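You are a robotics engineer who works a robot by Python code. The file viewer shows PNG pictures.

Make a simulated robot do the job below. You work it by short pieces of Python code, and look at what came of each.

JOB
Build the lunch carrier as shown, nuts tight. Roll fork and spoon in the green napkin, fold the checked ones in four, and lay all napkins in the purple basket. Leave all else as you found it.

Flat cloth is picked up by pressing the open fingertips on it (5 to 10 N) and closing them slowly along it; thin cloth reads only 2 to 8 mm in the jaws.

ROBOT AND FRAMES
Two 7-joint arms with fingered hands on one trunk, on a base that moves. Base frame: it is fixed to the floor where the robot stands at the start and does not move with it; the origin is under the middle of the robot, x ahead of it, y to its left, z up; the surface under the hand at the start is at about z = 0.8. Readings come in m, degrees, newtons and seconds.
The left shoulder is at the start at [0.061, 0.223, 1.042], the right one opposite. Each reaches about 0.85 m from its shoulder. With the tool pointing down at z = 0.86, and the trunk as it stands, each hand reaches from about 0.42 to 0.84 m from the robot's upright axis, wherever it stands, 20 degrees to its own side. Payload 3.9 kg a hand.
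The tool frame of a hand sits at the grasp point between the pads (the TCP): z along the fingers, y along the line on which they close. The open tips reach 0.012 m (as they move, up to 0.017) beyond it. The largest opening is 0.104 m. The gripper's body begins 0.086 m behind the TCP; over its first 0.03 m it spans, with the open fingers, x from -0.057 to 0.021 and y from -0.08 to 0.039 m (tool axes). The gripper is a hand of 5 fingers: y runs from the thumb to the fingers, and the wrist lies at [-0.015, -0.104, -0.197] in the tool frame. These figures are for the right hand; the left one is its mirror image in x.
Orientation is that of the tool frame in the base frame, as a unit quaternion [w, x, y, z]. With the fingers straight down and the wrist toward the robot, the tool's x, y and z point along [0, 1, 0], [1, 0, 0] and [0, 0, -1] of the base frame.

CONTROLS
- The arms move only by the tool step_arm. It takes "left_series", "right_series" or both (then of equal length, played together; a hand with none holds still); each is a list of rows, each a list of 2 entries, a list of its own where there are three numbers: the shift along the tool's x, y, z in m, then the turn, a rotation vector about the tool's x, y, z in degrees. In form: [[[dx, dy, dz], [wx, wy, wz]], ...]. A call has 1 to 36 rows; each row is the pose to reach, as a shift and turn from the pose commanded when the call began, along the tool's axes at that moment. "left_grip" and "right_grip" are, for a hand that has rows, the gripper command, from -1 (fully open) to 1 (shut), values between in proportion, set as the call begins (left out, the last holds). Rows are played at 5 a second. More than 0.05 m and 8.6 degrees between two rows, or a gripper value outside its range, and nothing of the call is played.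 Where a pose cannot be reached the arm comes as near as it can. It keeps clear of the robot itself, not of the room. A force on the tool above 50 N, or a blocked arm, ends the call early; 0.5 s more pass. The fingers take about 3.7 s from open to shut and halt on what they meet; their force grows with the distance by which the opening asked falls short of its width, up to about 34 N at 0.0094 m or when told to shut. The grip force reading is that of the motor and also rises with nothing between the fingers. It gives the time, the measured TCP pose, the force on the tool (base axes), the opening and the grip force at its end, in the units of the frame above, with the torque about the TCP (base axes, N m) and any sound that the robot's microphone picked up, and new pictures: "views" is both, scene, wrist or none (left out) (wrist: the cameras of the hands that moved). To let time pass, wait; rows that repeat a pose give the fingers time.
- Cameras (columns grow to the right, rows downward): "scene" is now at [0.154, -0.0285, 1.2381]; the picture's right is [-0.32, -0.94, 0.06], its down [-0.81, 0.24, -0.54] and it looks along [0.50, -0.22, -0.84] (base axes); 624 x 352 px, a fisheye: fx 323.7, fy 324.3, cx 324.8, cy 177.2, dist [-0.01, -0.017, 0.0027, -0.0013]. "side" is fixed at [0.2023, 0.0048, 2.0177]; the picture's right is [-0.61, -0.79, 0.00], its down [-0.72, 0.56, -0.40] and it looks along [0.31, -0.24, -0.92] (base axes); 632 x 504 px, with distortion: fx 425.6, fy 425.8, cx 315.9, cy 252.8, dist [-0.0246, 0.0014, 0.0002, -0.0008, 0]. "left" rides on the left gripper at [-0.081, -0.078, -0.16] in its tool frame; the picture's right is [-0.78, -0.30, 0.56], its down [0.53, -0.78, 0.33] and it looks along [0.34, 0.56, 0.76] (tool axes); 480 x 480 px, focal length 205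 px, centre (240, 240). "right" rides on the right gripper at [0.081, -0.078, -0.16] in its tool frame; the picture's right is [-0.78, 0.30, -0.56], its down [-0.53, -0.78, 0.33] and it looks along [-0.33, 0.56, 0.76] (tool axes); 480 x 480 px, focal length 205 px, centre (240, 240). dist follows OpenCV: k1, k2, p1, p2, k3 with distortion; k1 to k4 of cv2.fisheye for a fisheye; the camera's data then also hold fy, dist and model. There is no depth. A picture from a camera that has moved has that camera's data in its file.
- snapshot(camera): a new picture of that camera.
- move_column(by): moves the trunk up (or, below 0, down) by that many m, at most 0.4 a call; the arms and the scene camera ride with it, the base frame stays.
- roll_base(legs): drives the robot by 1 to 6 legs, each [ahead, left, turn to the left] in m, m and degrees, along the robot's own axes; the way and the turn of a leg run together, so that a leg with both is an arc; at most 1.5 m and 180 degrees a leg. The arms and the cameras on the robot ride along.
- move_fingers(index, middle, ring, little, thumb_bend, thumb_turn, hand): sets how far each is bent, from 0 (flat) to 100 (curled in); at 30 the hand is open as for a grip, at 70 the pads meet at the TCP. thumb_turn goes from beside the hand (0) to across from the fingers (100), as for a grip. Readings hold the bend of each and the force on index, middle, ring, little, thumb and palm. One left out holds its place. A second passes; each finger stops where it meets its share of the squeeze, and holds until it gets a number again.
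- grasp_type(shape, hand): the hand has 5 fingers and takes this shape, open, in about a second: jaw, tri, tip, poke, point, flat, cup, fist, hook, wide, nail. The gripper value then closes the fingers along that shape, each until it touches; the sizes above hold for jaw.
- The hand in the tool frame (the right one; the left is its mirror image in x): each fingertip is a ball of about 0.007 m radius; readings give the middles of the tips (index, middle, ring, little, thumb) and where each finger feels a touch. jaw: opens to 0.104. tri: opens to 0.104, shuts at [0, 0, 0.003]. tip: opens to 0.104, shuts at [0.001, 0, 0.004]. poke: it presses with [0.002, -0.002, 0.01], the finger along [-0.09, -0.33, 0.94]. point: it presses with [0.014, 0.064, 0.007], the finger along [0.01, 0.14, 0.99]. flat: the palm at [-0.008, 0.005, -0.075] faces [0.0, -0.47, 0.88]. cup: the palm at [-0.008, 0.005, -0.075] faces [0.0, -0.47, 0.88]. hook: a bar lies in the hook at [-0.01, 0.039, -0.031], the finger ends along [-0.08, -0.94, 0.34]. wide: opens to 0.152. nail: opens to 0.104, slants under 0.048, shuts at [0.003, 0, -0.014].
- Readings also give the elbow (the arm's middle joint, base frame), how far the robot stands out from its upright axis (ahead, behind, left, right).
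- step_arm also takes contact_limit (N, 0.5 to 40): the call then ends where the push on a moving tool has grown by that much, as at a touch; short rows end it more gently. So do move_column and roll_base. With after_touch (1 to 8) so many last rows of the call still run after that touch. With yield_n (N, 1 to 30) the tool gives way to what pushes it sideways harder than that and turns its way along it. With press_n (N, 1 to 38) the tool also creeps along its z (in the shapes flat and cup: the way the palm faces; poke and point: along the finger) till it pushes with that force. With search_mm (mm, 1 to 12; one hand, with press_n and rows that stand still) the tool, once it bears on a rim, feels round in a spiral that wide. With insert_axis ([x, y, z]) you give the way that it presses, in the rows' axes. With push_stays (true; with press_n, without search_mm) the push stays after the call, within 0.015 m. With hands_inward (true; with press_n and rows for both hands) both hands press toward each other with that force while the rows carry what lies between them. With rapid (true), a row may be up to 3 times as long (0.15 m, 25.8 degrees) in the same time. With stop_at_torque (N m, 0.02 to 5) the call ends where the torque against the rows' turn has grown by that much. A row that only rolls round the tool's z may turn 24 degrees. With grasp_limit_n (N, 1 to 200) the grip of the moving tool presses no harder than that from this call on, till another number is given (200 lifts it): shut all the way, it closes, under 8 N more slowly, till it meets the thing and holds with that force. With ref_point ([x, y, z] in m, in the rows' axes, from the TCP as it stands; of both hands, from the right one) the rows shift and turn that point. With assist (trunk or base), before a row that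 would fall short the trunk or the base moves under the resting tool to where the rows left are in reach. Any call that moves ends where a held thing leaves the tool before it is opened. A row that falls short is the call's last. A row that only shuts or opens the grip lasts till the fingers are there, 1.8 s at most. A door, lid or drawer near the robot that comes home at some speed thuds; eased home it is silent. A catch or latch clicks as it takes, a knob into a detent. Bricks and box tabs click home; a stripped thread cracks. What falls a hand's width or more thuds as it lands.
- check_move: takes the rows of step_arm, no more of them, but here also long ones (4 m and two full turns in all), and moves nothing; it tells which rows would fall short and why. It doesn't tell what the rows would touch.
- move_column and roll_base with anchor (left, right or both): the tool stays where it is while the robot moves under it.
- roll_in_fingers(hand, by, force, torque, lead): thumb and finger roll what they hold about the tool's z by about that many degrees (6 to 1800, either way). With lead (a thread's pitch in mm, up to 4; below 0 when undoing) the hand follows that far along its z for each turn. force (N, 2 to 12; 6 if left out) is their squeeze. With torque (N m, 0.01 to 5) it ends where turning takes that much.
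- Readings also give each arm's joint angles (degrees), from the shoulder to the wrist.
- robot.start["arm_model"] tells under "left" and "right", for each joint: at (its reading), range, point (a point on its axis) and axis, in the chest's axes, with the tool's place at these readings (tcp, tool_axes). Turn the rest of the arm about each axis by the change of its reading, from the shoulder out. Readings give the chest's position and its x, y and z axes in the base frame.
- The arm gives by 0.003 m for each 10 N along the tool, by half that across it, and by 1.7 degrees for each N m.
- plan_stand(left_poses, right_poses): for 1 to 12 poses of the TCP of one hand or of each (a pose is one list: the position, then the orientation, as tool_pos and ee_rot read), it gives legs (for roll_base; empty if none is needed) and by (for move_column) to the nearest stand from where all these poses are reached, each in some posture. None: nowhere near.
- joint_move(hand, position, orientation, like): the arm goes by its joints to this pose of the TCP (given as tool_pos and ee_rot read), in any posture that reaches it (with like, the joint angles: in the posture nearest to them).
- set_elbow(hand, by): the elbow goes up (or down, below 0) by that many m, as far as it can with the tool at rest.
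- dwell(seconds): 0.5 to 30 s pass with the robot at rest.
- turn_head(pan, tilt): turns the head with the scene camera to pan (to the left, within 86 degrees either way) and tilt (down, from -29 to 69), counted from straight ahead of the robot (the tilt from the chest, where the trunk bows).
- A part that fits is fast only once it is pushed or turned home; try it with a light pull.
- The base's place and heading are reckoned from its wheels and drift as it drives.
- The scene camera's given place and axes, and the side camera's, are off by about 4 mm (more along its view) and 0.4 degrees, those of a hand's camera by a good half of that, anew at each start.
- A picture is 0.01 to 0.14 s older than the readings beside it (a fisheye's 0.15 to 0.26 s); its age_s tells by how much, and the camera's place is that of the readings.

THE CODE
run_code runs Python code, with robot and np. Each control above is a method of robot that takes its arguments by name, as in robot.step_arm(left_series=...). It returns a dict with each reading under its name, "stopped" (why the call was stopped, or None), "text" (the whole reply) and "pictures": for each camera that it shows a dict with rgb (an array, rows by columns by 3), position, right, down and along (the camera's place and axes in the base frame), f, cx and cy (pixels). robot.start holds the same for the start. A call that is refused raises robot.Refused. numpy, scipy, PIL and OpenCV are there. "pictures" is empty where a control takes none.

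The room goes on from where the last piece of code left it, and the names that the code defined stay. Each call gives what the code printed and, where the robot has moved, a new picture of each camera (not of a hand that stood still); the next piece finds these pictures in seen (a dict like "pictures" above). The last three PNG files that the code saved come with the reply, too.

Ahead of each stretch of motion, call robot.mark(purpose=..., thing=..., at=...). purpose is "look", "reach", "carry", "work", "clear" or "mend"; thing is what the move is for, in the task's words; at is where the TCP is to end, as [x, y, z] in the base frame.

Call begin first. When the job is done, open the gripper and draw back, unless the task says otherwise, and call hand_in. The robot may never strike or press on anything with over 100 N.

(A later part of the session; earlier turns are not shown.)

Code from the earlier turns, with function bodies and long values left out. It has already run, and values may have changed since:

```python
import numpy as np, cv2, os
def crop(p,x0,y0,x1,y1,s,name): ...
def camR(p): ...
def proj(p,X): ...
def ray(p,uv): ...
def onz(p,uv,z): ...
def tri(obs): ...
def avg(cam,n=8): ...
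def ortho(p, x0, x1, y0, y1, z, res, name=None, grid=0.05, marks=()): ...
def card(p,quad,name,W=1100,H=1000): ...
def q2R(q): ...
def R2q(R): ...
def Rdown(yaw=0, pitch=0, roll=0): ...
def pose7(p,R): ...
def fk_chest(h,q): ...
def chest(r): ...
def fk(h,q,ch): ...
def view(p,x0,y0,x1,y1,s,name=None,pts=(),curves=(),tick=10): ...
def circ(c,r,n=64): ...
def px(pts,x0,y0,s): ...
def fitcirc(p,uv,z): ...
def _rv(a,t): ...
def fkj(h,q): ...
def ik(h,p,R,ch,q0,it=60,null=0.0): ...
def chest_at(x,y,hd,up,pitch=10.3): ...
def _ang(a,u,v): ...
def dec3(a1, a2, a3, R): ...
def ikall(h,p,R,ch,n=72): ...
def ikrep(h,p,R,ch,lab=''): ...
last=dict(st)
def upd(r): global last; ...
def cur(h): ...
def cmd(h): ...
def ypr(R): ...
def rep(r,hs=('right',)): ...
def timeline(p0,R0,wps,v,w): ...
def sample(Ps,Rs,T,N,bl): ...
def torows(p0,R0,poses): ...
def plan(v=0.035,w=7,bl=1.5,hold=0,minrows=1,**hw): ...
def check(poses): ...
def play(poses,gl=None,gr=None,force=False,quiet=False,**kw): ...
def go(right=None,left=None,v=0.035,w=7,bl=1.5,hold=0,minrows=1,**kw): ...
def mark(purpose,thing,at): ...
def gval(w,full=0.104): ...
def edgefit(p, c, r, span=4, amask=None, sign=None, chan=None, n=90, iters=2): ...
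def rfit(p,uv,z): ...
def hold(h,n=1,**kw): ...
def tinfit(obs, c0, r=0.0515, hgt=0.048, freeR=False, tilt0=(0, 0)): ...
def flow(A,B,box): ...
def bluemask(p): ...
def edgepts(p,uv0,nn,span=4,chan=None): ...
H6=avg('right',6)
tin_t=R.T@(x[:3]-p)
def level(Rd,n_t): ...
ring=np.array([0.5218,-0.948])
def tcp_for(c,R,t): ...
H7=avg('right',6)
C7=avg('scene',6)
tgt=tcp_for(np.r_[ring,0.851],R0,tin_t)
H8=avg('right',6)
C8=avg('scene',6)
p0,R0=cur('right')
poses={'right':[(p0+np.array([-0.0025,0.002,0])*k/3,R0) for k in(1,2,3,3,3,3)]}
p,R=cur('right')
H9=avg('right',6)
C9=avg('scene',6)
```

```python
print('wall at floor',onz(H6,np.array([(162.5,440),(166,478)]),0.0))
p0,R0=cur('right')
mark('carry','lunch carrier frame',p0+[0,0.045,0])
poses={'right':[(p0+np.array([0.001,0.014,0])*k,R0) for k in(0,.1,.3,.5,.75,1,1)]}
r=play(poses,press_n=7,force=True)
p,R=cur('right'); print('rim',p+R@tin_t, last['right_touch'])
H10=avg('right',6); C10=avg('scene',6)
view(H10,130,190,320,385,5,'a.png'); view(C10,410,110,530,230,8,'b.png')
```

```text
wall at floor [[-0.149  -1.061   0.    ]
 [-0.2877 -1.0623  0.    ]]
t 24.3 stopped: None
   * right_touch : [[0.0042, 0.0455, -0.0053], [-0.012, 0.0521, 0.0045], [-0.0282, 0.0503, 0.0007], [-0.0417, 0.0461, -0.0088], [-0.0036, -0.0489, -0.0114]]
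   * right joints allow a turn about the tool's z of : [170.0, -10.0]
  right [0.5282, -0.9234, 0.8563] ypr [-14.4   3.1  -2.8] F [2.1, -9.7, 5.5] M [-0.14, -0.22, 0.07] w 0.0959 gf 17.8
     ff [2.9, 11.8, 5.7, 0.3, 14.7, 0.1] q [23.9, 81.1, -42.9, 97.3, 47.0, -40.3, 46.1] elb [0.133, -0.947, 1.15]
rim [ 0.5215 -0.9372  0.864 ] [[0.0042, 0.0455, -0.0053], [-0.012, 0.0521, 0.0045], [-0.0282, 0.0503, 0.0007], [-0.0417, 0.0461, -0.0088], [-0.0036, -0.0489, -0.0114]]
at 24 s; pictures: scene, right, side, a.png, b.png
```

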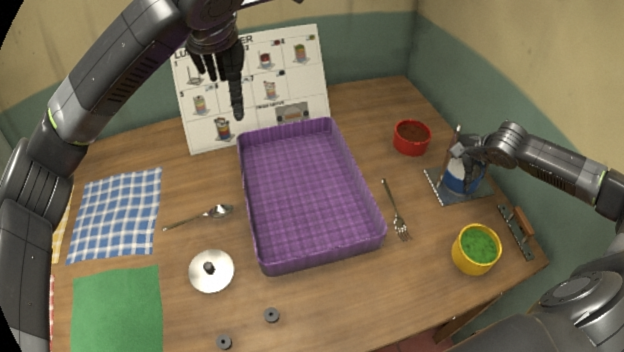

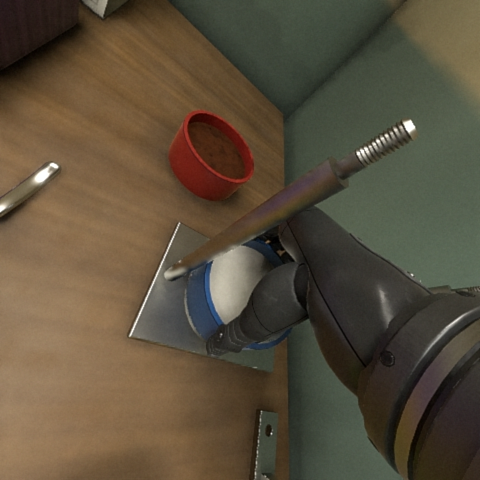

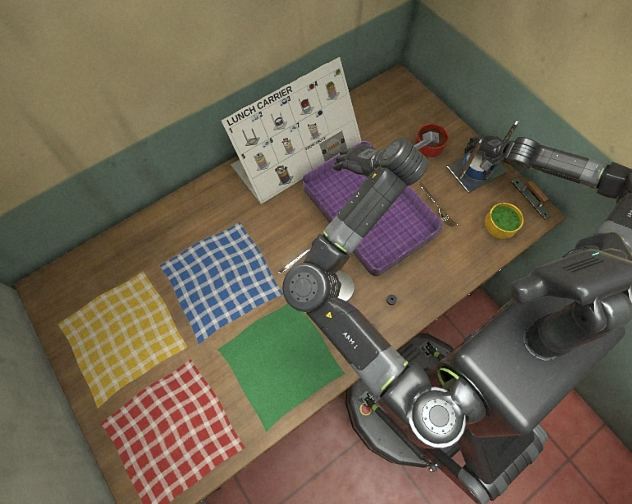

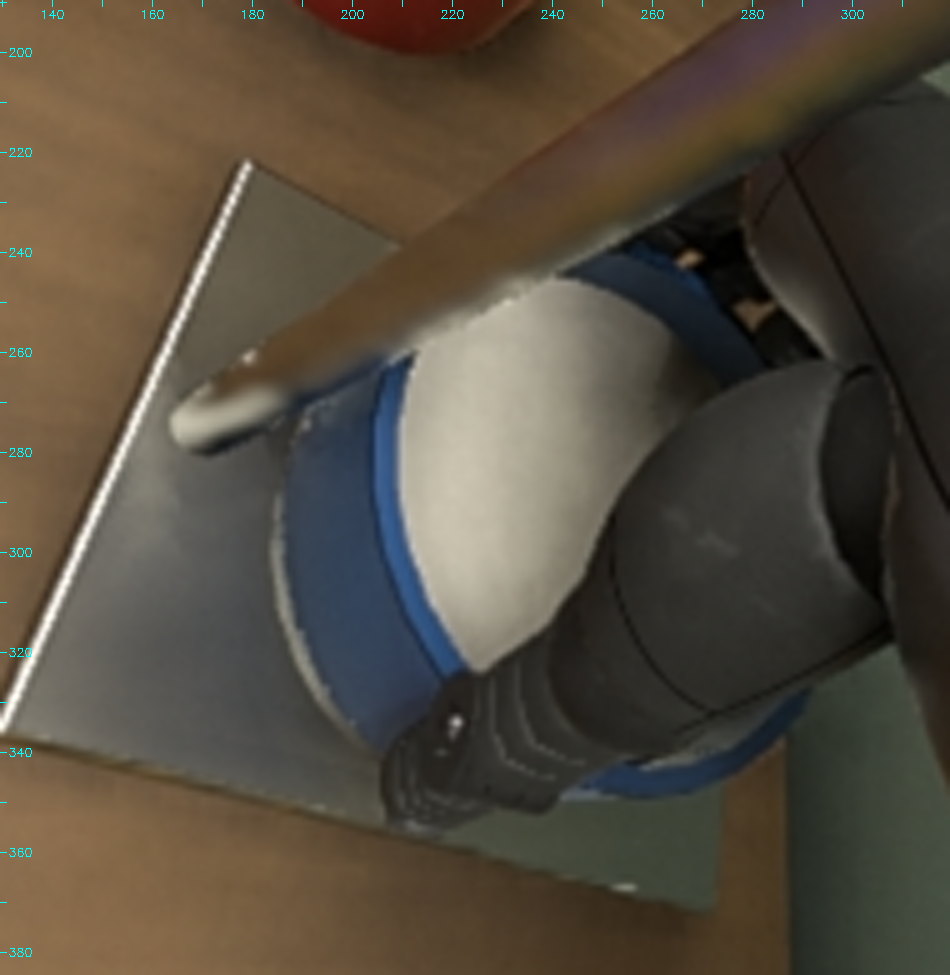

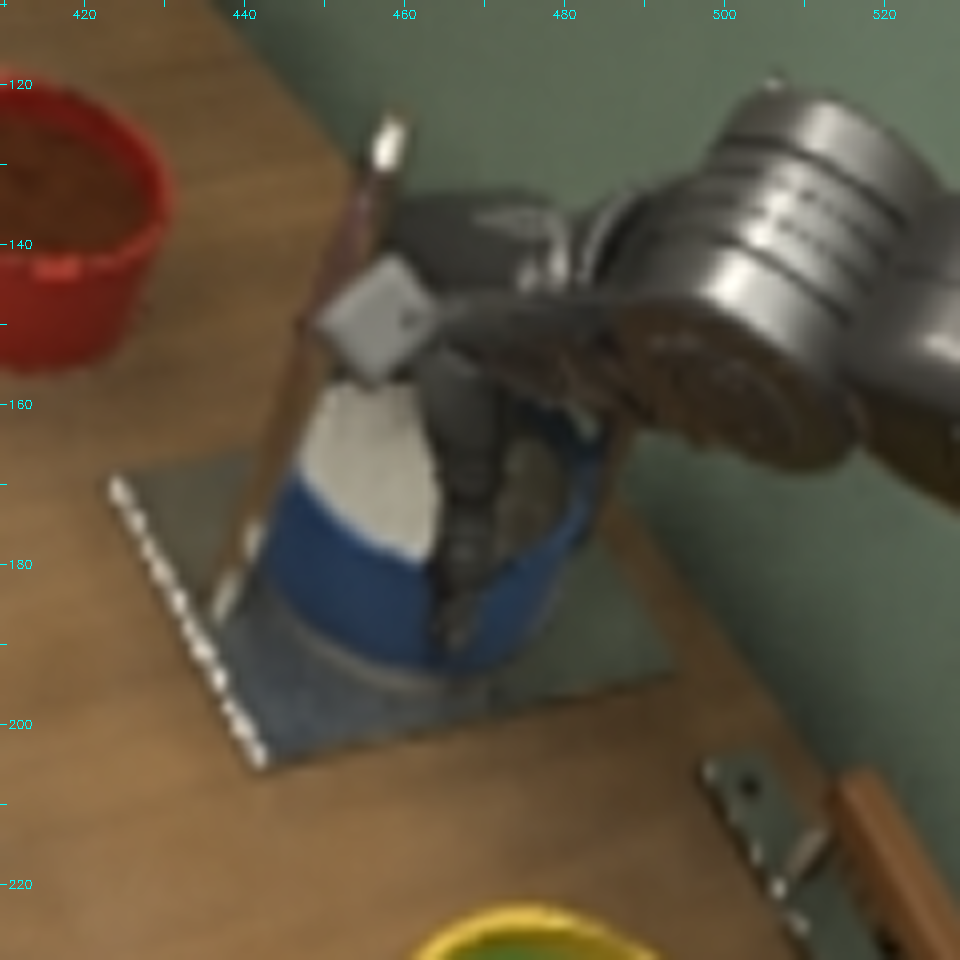

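```python
mark('mend','blue tin',[0.5285,-0.9335,0.855])
p0,R0=cur('right')
# the commanded pose is about 5 mm further left than the measured one
d=np.array([0.0,-0.0150,0.0])
poses={'right':[(p0+d*k,R0) for k in(.25,.55,.85,1,1)]}
r=play(poses,press_n=4,force=True)
print(last['right_touch'])
```

```text
t 25.7 stopped: None
   * right_touch : [[0.0043, 0.0459, -0.0071], [-0.0115, 0.0513, 0.0037], [-0.027, 0.0475, 0.0024], None, [0.0025, -0.0493, -0.0086]]
   * right joints allow a turn about the tool's z of : [180.0, -10.0]
  right [0.5272, -0.9321, 0.8534] ypr [-14.2   2.4  -2.2] F [-0.4, -0.2, -1.2] M [-0.05, -0.21, -0.03] w 0.0944 gf 17.9
     ff [2.9, 10.0, 4.2, 0.1, 16.4, 0.0] q [23.9, 81.4, -43.2, 95.1, 50.5, -38.5, 42.8] elb [0.132, -0.947, 1.152]
[[0.0043, 0.0459, -0.0071], [-0.0115, 0.0513, 0.0037], [-0.027, 0.0475, 0.0024], None, [0.0025, -0.0493, -0.0086]]
at 26 s; pictures: scene, right, side
```

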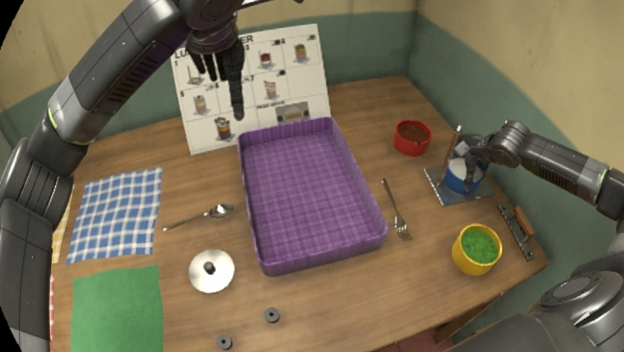

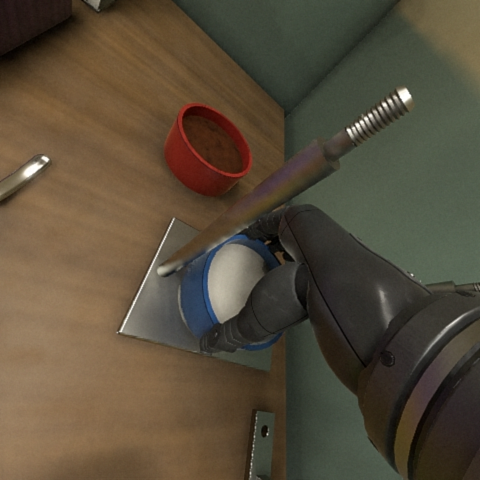

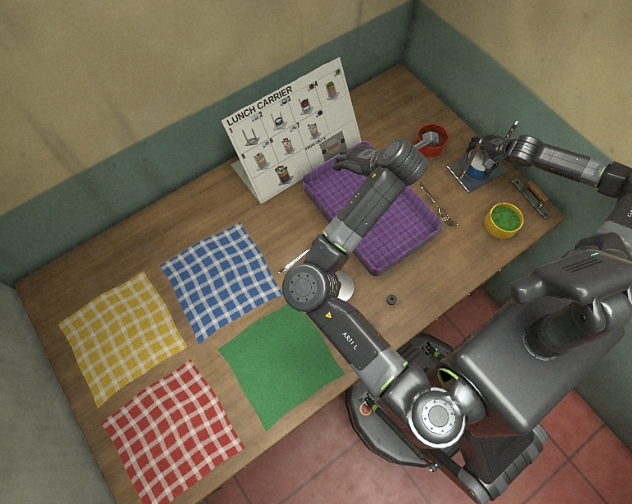

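```python
H11=avg('right',6); C11=avg('scene',6)
print('frame shift px in head camera',flow(C7,C11,(418,160,448,210)),flow(C7,C10,(418,160,448,210)))
p0,R0=cur('right')
mark('clear','blue tin',p0+[0,0,0.12])
r=hold('right',1,gr=gval(0.122,0.152),quiet=True)
rodL=np.array([0.531,-0.878]); Rr=Rdown(-12)
pr=np.r_[rodL,0.968]+0.0025*Rr[:,0]
mark('reach','lunch carrier frame',pr)
r=go(right=[(p0+[0,0,0.05],R0,0.02),(np.r_[p0[:2]+[0,0.005],0.965],Rr),(pr,Rr,0.02)],v=0.03)
H12=avg('right',6); C12=avg('scene',6)
view(H12,150,170,330,385,4,'a.png',pts=[np.r_[rodL,1.0075],np.r_[rodL,.978],np.r_[rodL,.807]]); view(C12,410,90,530,230,7,'b.png')
```

```text
frame shift px in head camera [ 0.1866 -0.0137] [0.4838 1.3102]
t 29.5 stopped: None
   * right joints allow a turn about the tool's z of : [150.0, -180.0]
  right [0.5316, -0.8754, 0.9675] ypr [-12.2   0.   -0.2] F [-0.5, 0.0, -0.4] M [0.0, -0.1, 0.0] w 0.1229 gf 0.1
     ff [0.0, 0.0, 0.0, 0.0, 0.1, 0.0] q [33.8, 83.5, -35.1, 106.4, 62.0, -58.9, 38.4] elb [0.134, -0.95, 1.172]
at 29 s; pictures: scene, right, side, a.png, b.png
```

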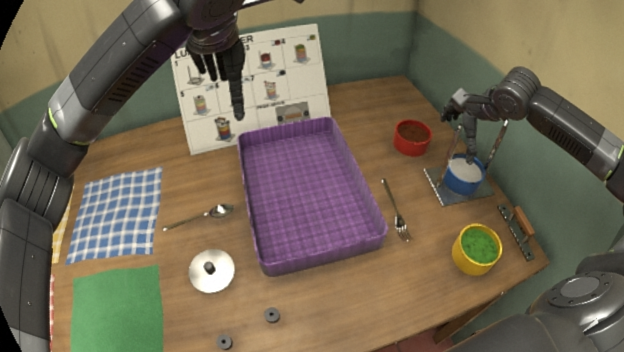

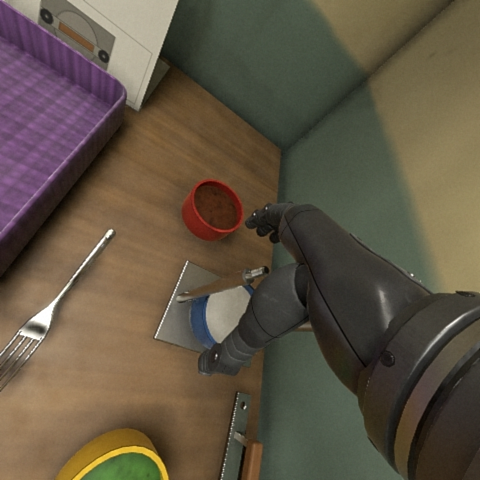

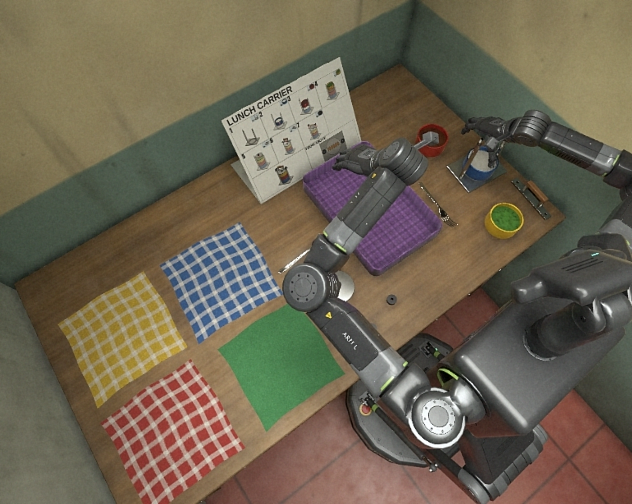

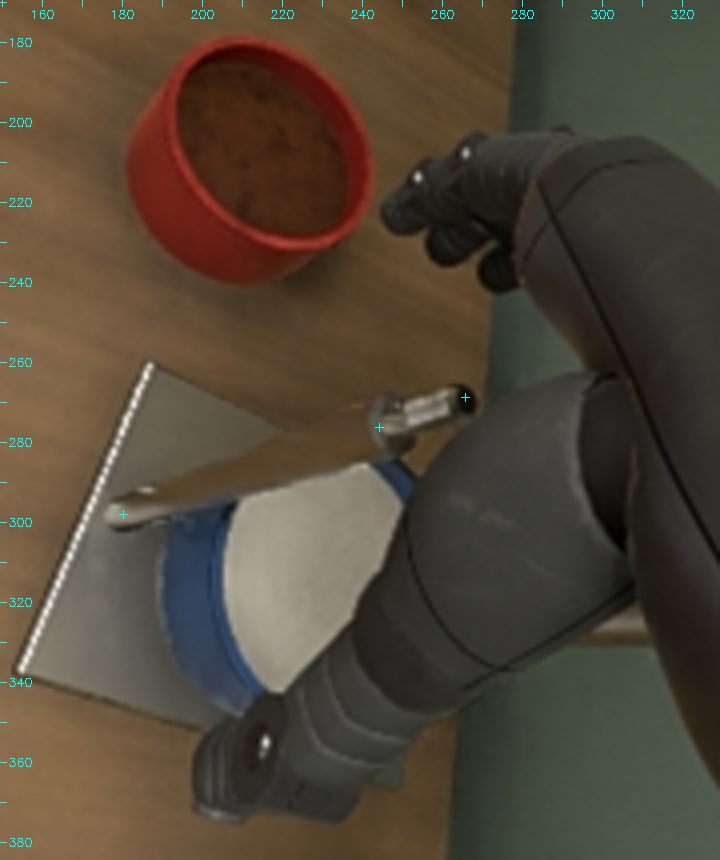

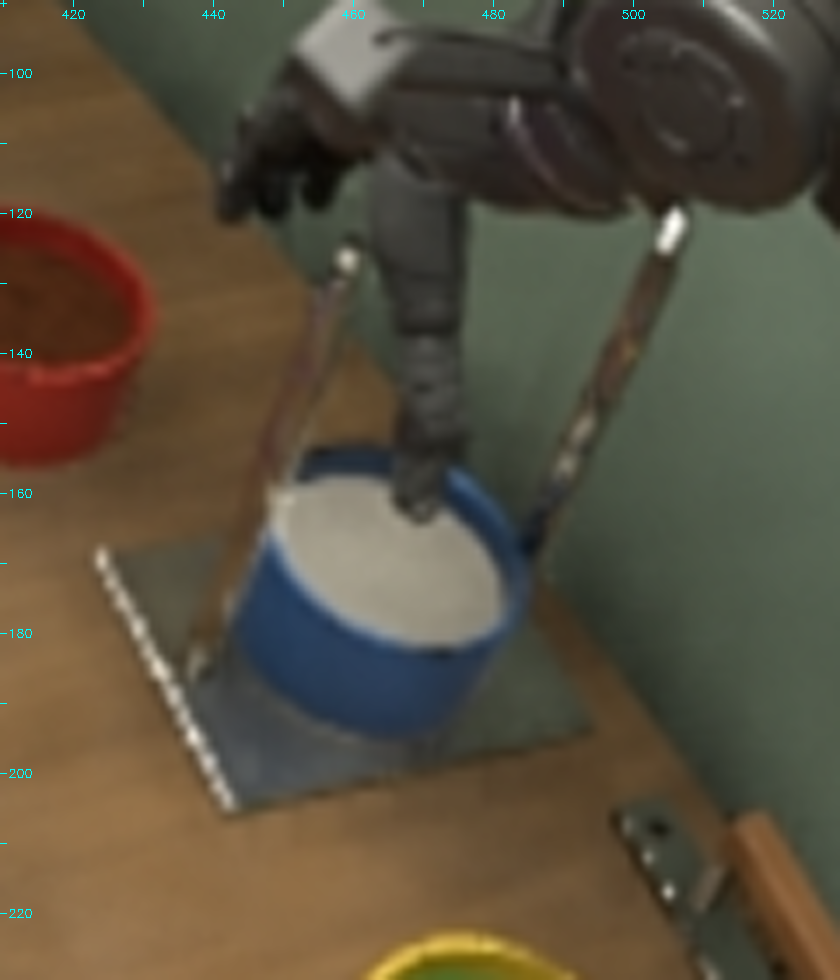

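```python
mark('reach','lunch carrier frame',pr)
r=hold('right',1,gr=1,grasp_limit_n=30,quiet=True)
r=hold('right',9,gr=1)
print(last['right_fingertips'])
```

```text
t 36.6 stopped: None
   * left_mean force : [-0.15, 0.1, 0.12]
   * right_mean force : [0.56, 4.05, -0.27]
   * right_touch : [None, [-0.0117, 0.0108, 0.0048], None, None, [-0.0012, -0.0013, 0.0009]]
   * right joints allow a turn about the tool's z of : [150.0, -180.0]
  right [0.5312, -0.8737, 0.9664] ypr [-11.8  -0.1   0.1] F [0.2, 3.7, -0.2] M [0.0, -0.06, 0.07] w 0.0047 gf 30.3
     ff [0.1, 11.7, 0.0, 0.1, 24.8, 0.1] q [33.6, 83.8, -35.2, 106.5, 62.3, -58.3, 38.2] elb [0.134, -0.95, 1.173]
[[0.0067, 0.0009, 0.0012], [-0.0135, 0.0143, 0.0049], [-0.0267, 0.0029, -0.0004], [-0.0428, 0.0412, -0.0114], [-0.0012, -0.0047, 0.0006]]
at 37 s; pictures: scene, right, side
```

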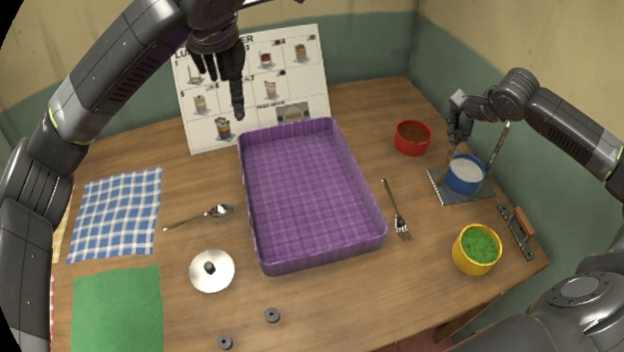

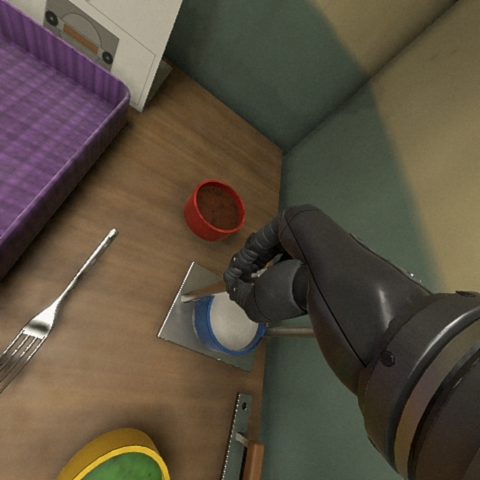

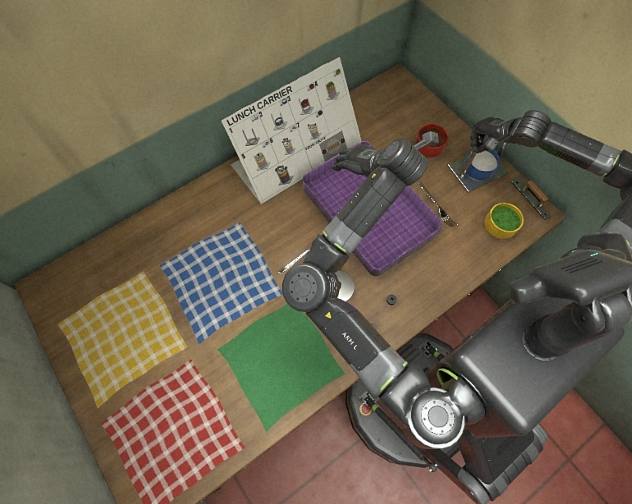

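```python
H13=avg('right',6); C13=avg('scene',6)
p,R=cur('right'); tips=np.array(last['right_fingertips'])@R.T+p
view(H13,150,220,320,385,6,'a.png',pts=list(tips)); view(C13,410,90,530,230,7,'b.png')
```

```text
at 37 s; pictures: a.png, b.png
```

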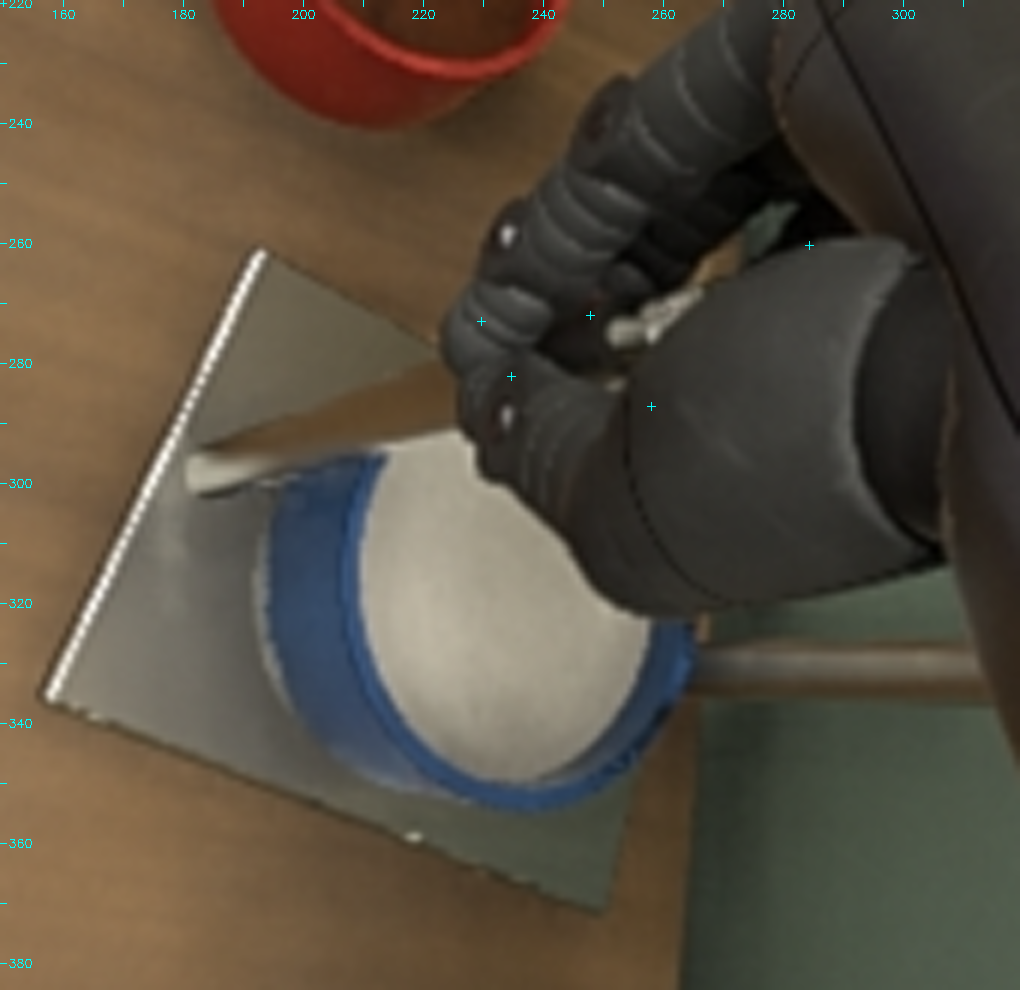

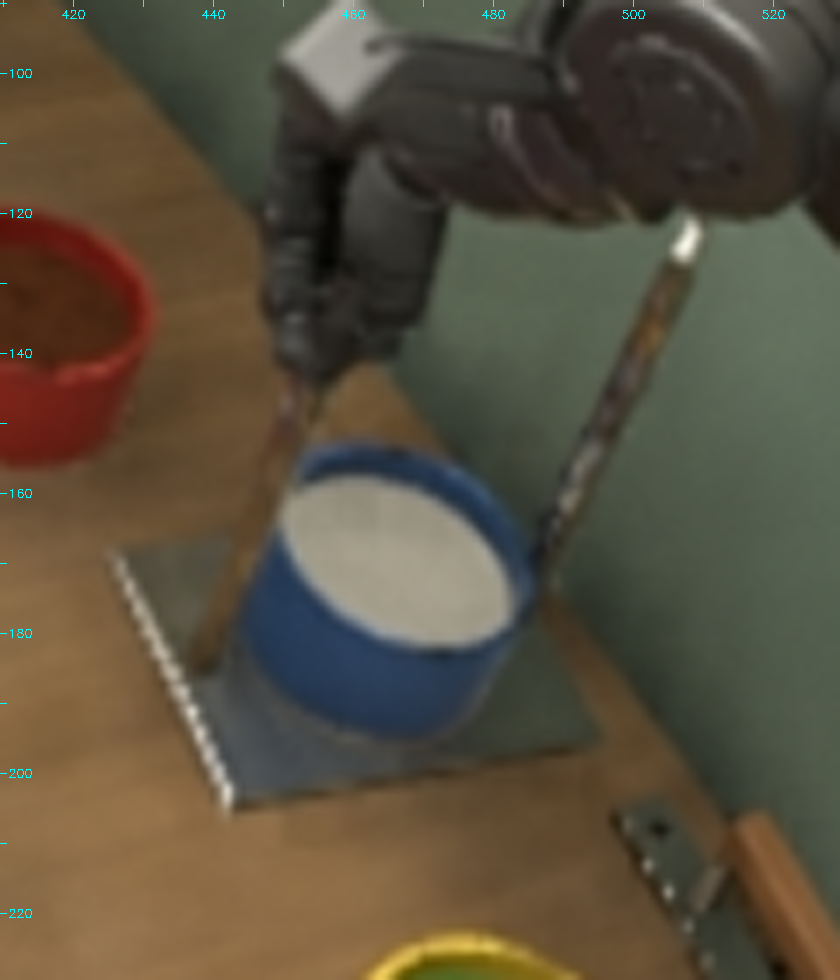

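```python
p0,R0=cmd('right')
mark('carry','lunch carrier frame',p0+[0,0.05,0])
r=go(right=[(p0+[0.001,0.012,0.009],R0,0.005)],bl=0.5,hold=1)
print(last['right_fingertips'])
C14=avg('scene',4); view(C14,410,90,530,230,7,'b.png')
```

```text
t 38.1 stopped: None
   * right_touch : [None, None, [-0.0229, -0.0004, -0.0005], None, None]
   * right joints allow a turn about the tool's z of : [150.0, -180.0]
  right [0.533, -0.8645, 0.9767] ypr [-11.9  -0.    0. ] F [1.9, -0.7, -1.1] M [0.01, -0.07, 0.05] w 0.0012 gf 30.5
     ff [0.1, 0.1, 2.7, 0.0, 0.0, 0.0] q [35.1, 82.6, -34.3, 107.9, 61.6, -61.5, 39.2] elb [0.138, -0.949, 1.169]
[[0.0059, -0.0013, 0.0007], [-0.0122, 0.0077, 0.0036], [-0.0275, 0.0012, -0.0004], [-0.0428, 0.0412, -0.0114], [-0.0038, 0.0037, -0.0021]]
at 38 s; pictures: scene, right, side, b.png
```

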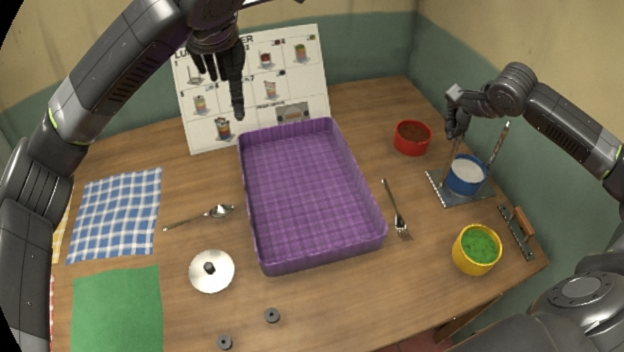

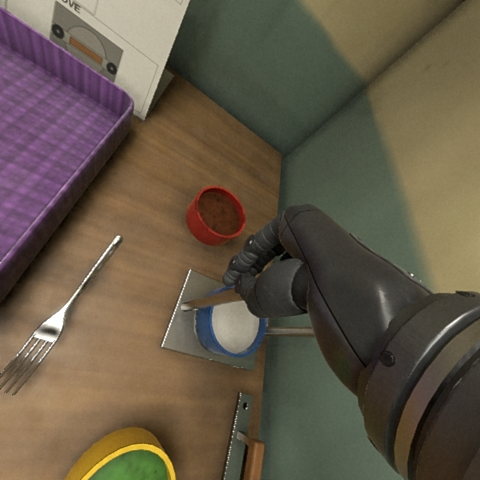

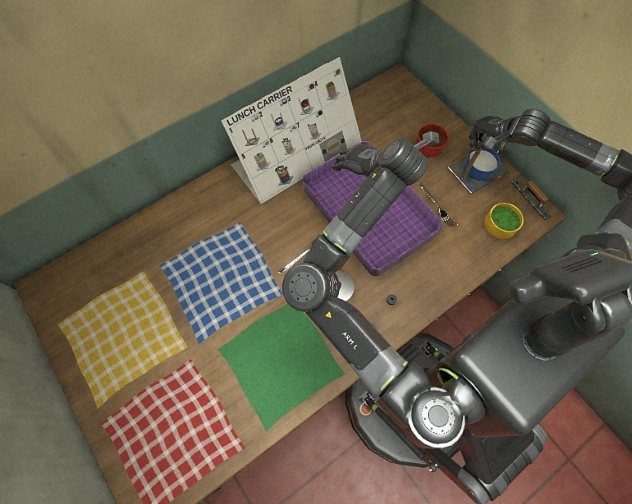

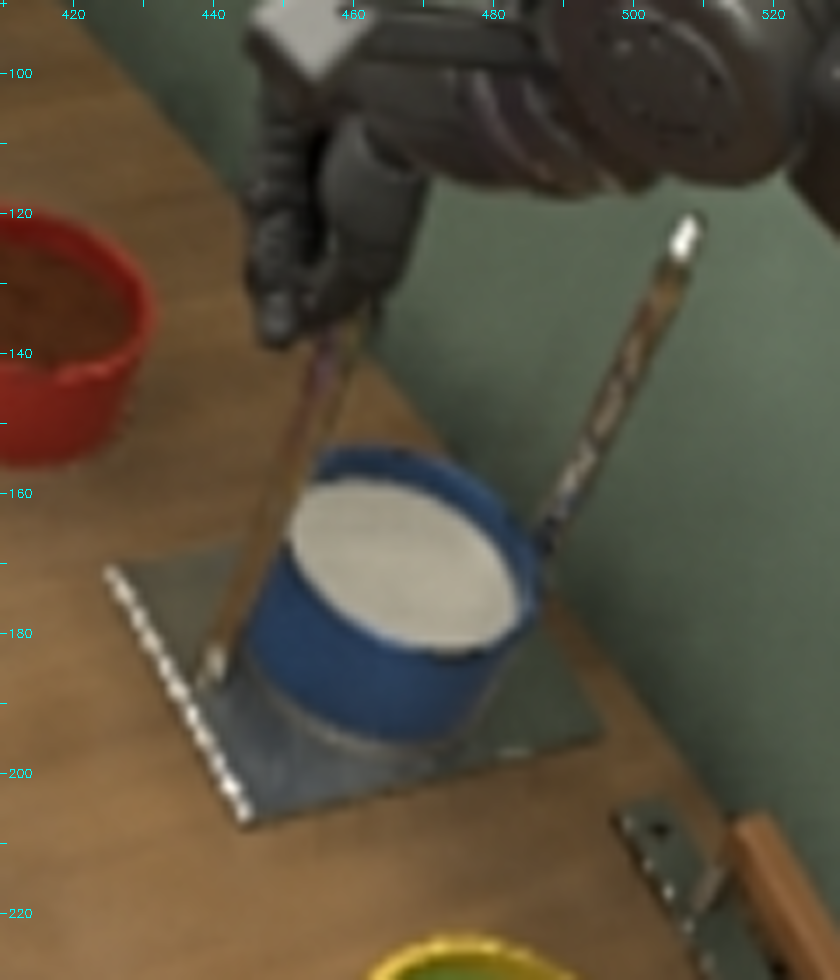

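```python
H14=avg('right',6)
view(H14,150,255,320,385,7,'a.png')
ortho(H14,0.43,0.63,-1.06,-0.83,0.807,0.00025,'b.png',grid=0.02)
ortho(H12,0.43,0.63,-1.06,-0.83,0.807,0.00025,'c.png',grid=0.02)
```

```text
at 38 s; pictures: a.png, b.png, c.png
```

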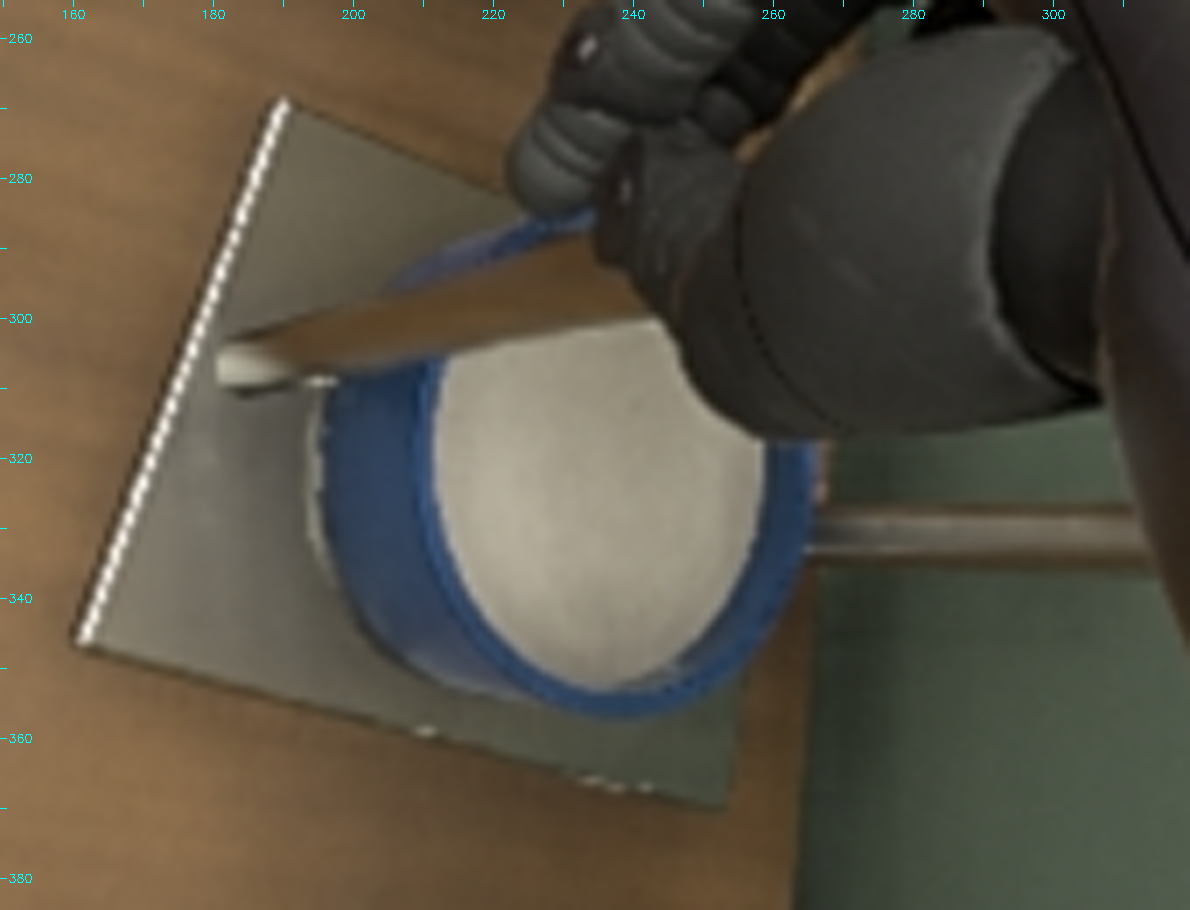

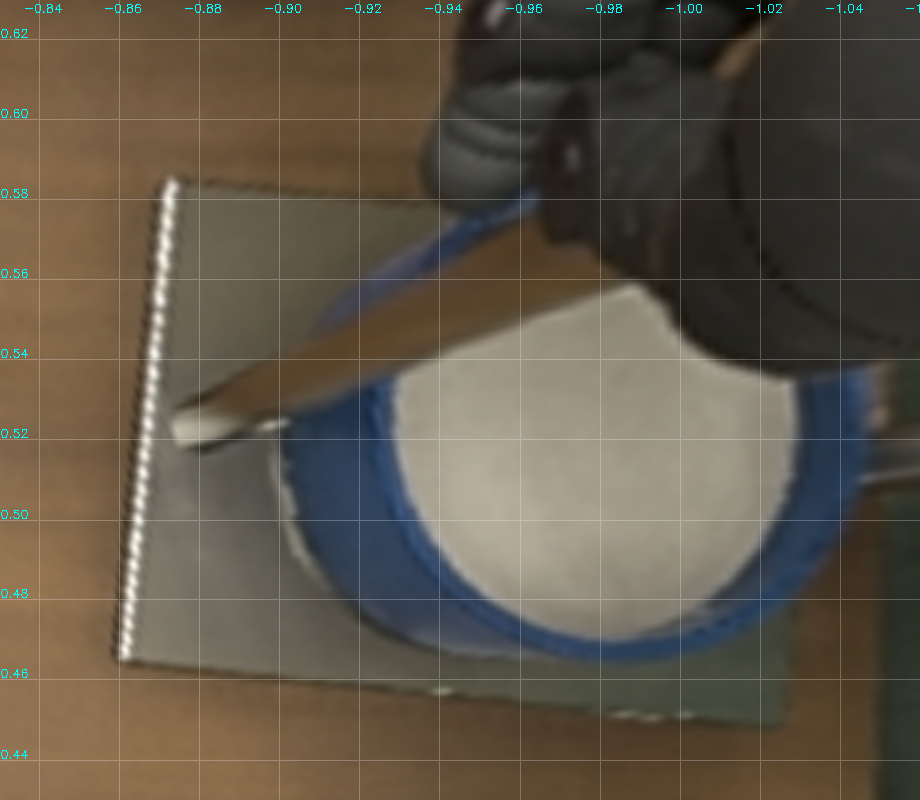

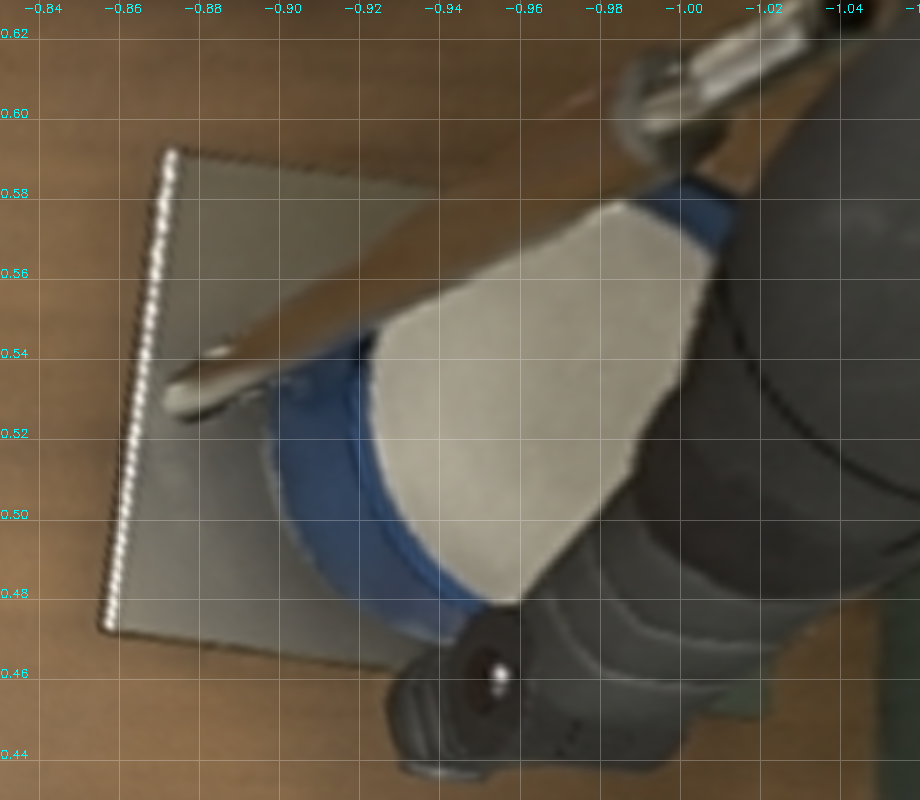

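```python
rodL=np.array([0.5245,-0.880]); Rq=Rdown(-18,0,15)
seat=np.array([0.011,-0.003,0.002])
pc=np.r_[rodL,0.875]-Rq@seat
mark('mend','lunch carrier frame',pc)
r=hold('right',1,gr=gval(0.034,0.152),quiet=True)
p0,R0=cmd('right')
a=np.r_[pc[:2]+[0,-0.014],0.972]
r=go(right=[(a,Rq,0.015)],bl=1,quiet=True)
r=go(right=[(pc+[0,-0.012,0.03],Rq,0.015),(pc+[0,-0.004,0.001],Rq,0.01)],gr=gval(0.002,0.152),bl=1,hold=1)
print(last['right_fingertips'])
H15=avg('right',4); C15=avg('scene',4)
view(H15,150,190,320,385,5,'a.png'); view(C15,410,90,530,230,7,'b.png')
```

```text
t 43.1 stopped: None
   * right joints allow a turn about the tool's z of : [180.0, 0.0]
  right [0.5238, -0.8957, 0.8747] ypr [-17.9   0.2  14.8] F [-0.6, -1.0, 1.4] M [0.01, -0.03, 0.01] w 0.0 gf 26.3
     ff [0.0, 0.1, 0.0, 0.0, 0.0, 0.1] q [22.5, 85.7, -43.0, 96.3, 71.5, -30.3, 40.8] elb [0.122, -0.951, 1.174]
[[0.0057, 0.0061, 0.0047], [-0.0079, 0.0012, 0.0029], [-0.0268, 0.0026, -0.0003], [-0.0435, 0.0047, -0.0114], [0.0016, 0.0006, 0.0012]]
at 43 s; pictures: scene, right, side, a.png, b.png
```

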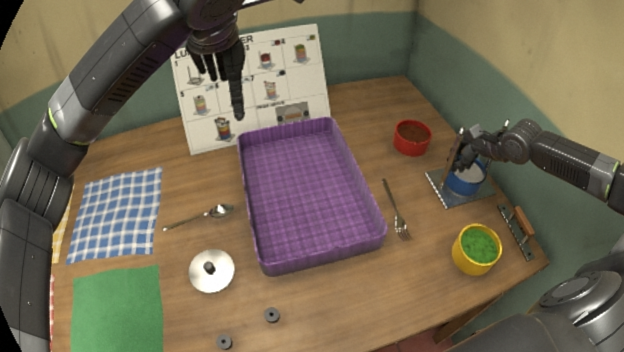

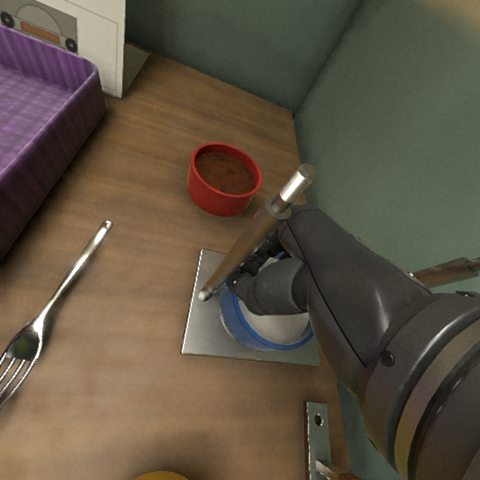

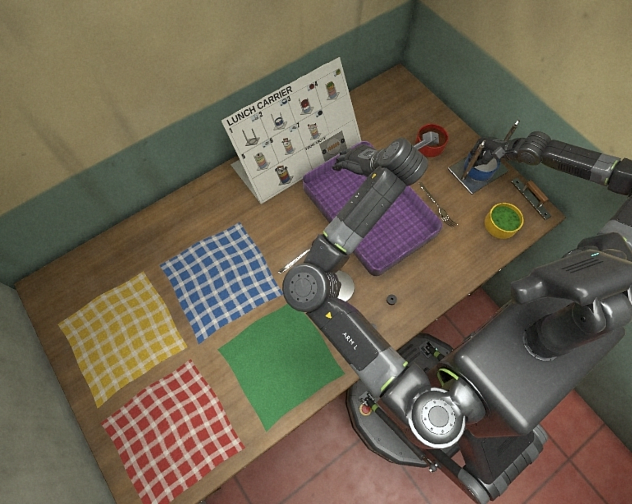

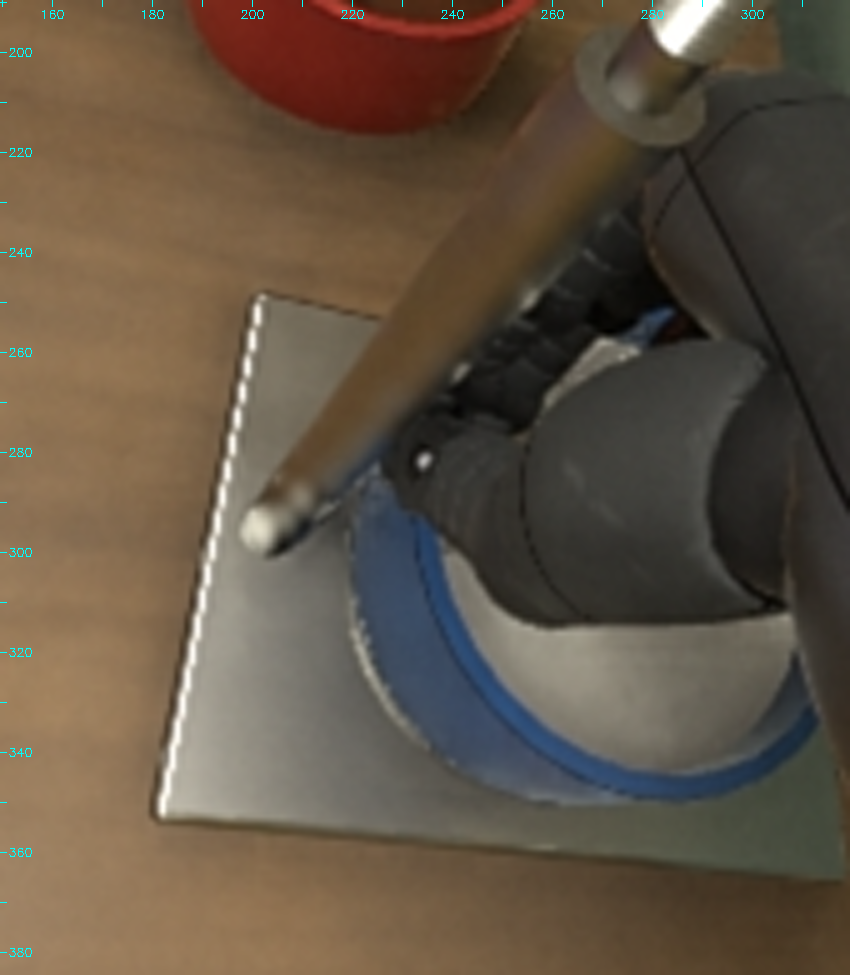

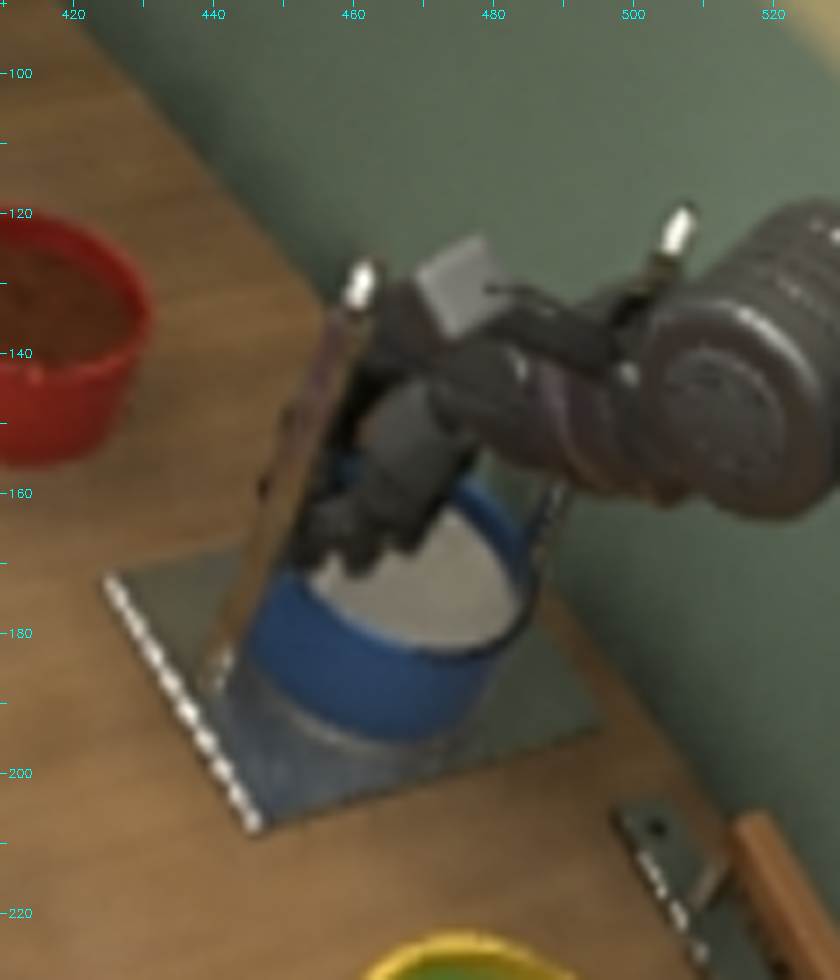

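```python
ortho(H15,0.43,0.63,-1.06,-0.83,0.807,0.00025,'b.png',grid=0.02)
view(H15,255,155,330,230,10,'a.png')
p,R=cur('right')
print(onz(H15,px((270,528),150,190,5),0.807))
for z in (0.979,0.981,0.983): print(onz(H15,px((640,85),150,190,5),z))
```

```text
[ 0.5218 -0.879   0.807 ]
[ 0.5256 -0.8825  0.979 ]
[ 0.5237 -0.8812  0.981 ]
[ 0.5219 -0.8799  0.983 ]
at 43 s; pictures: b.png, a.png
```

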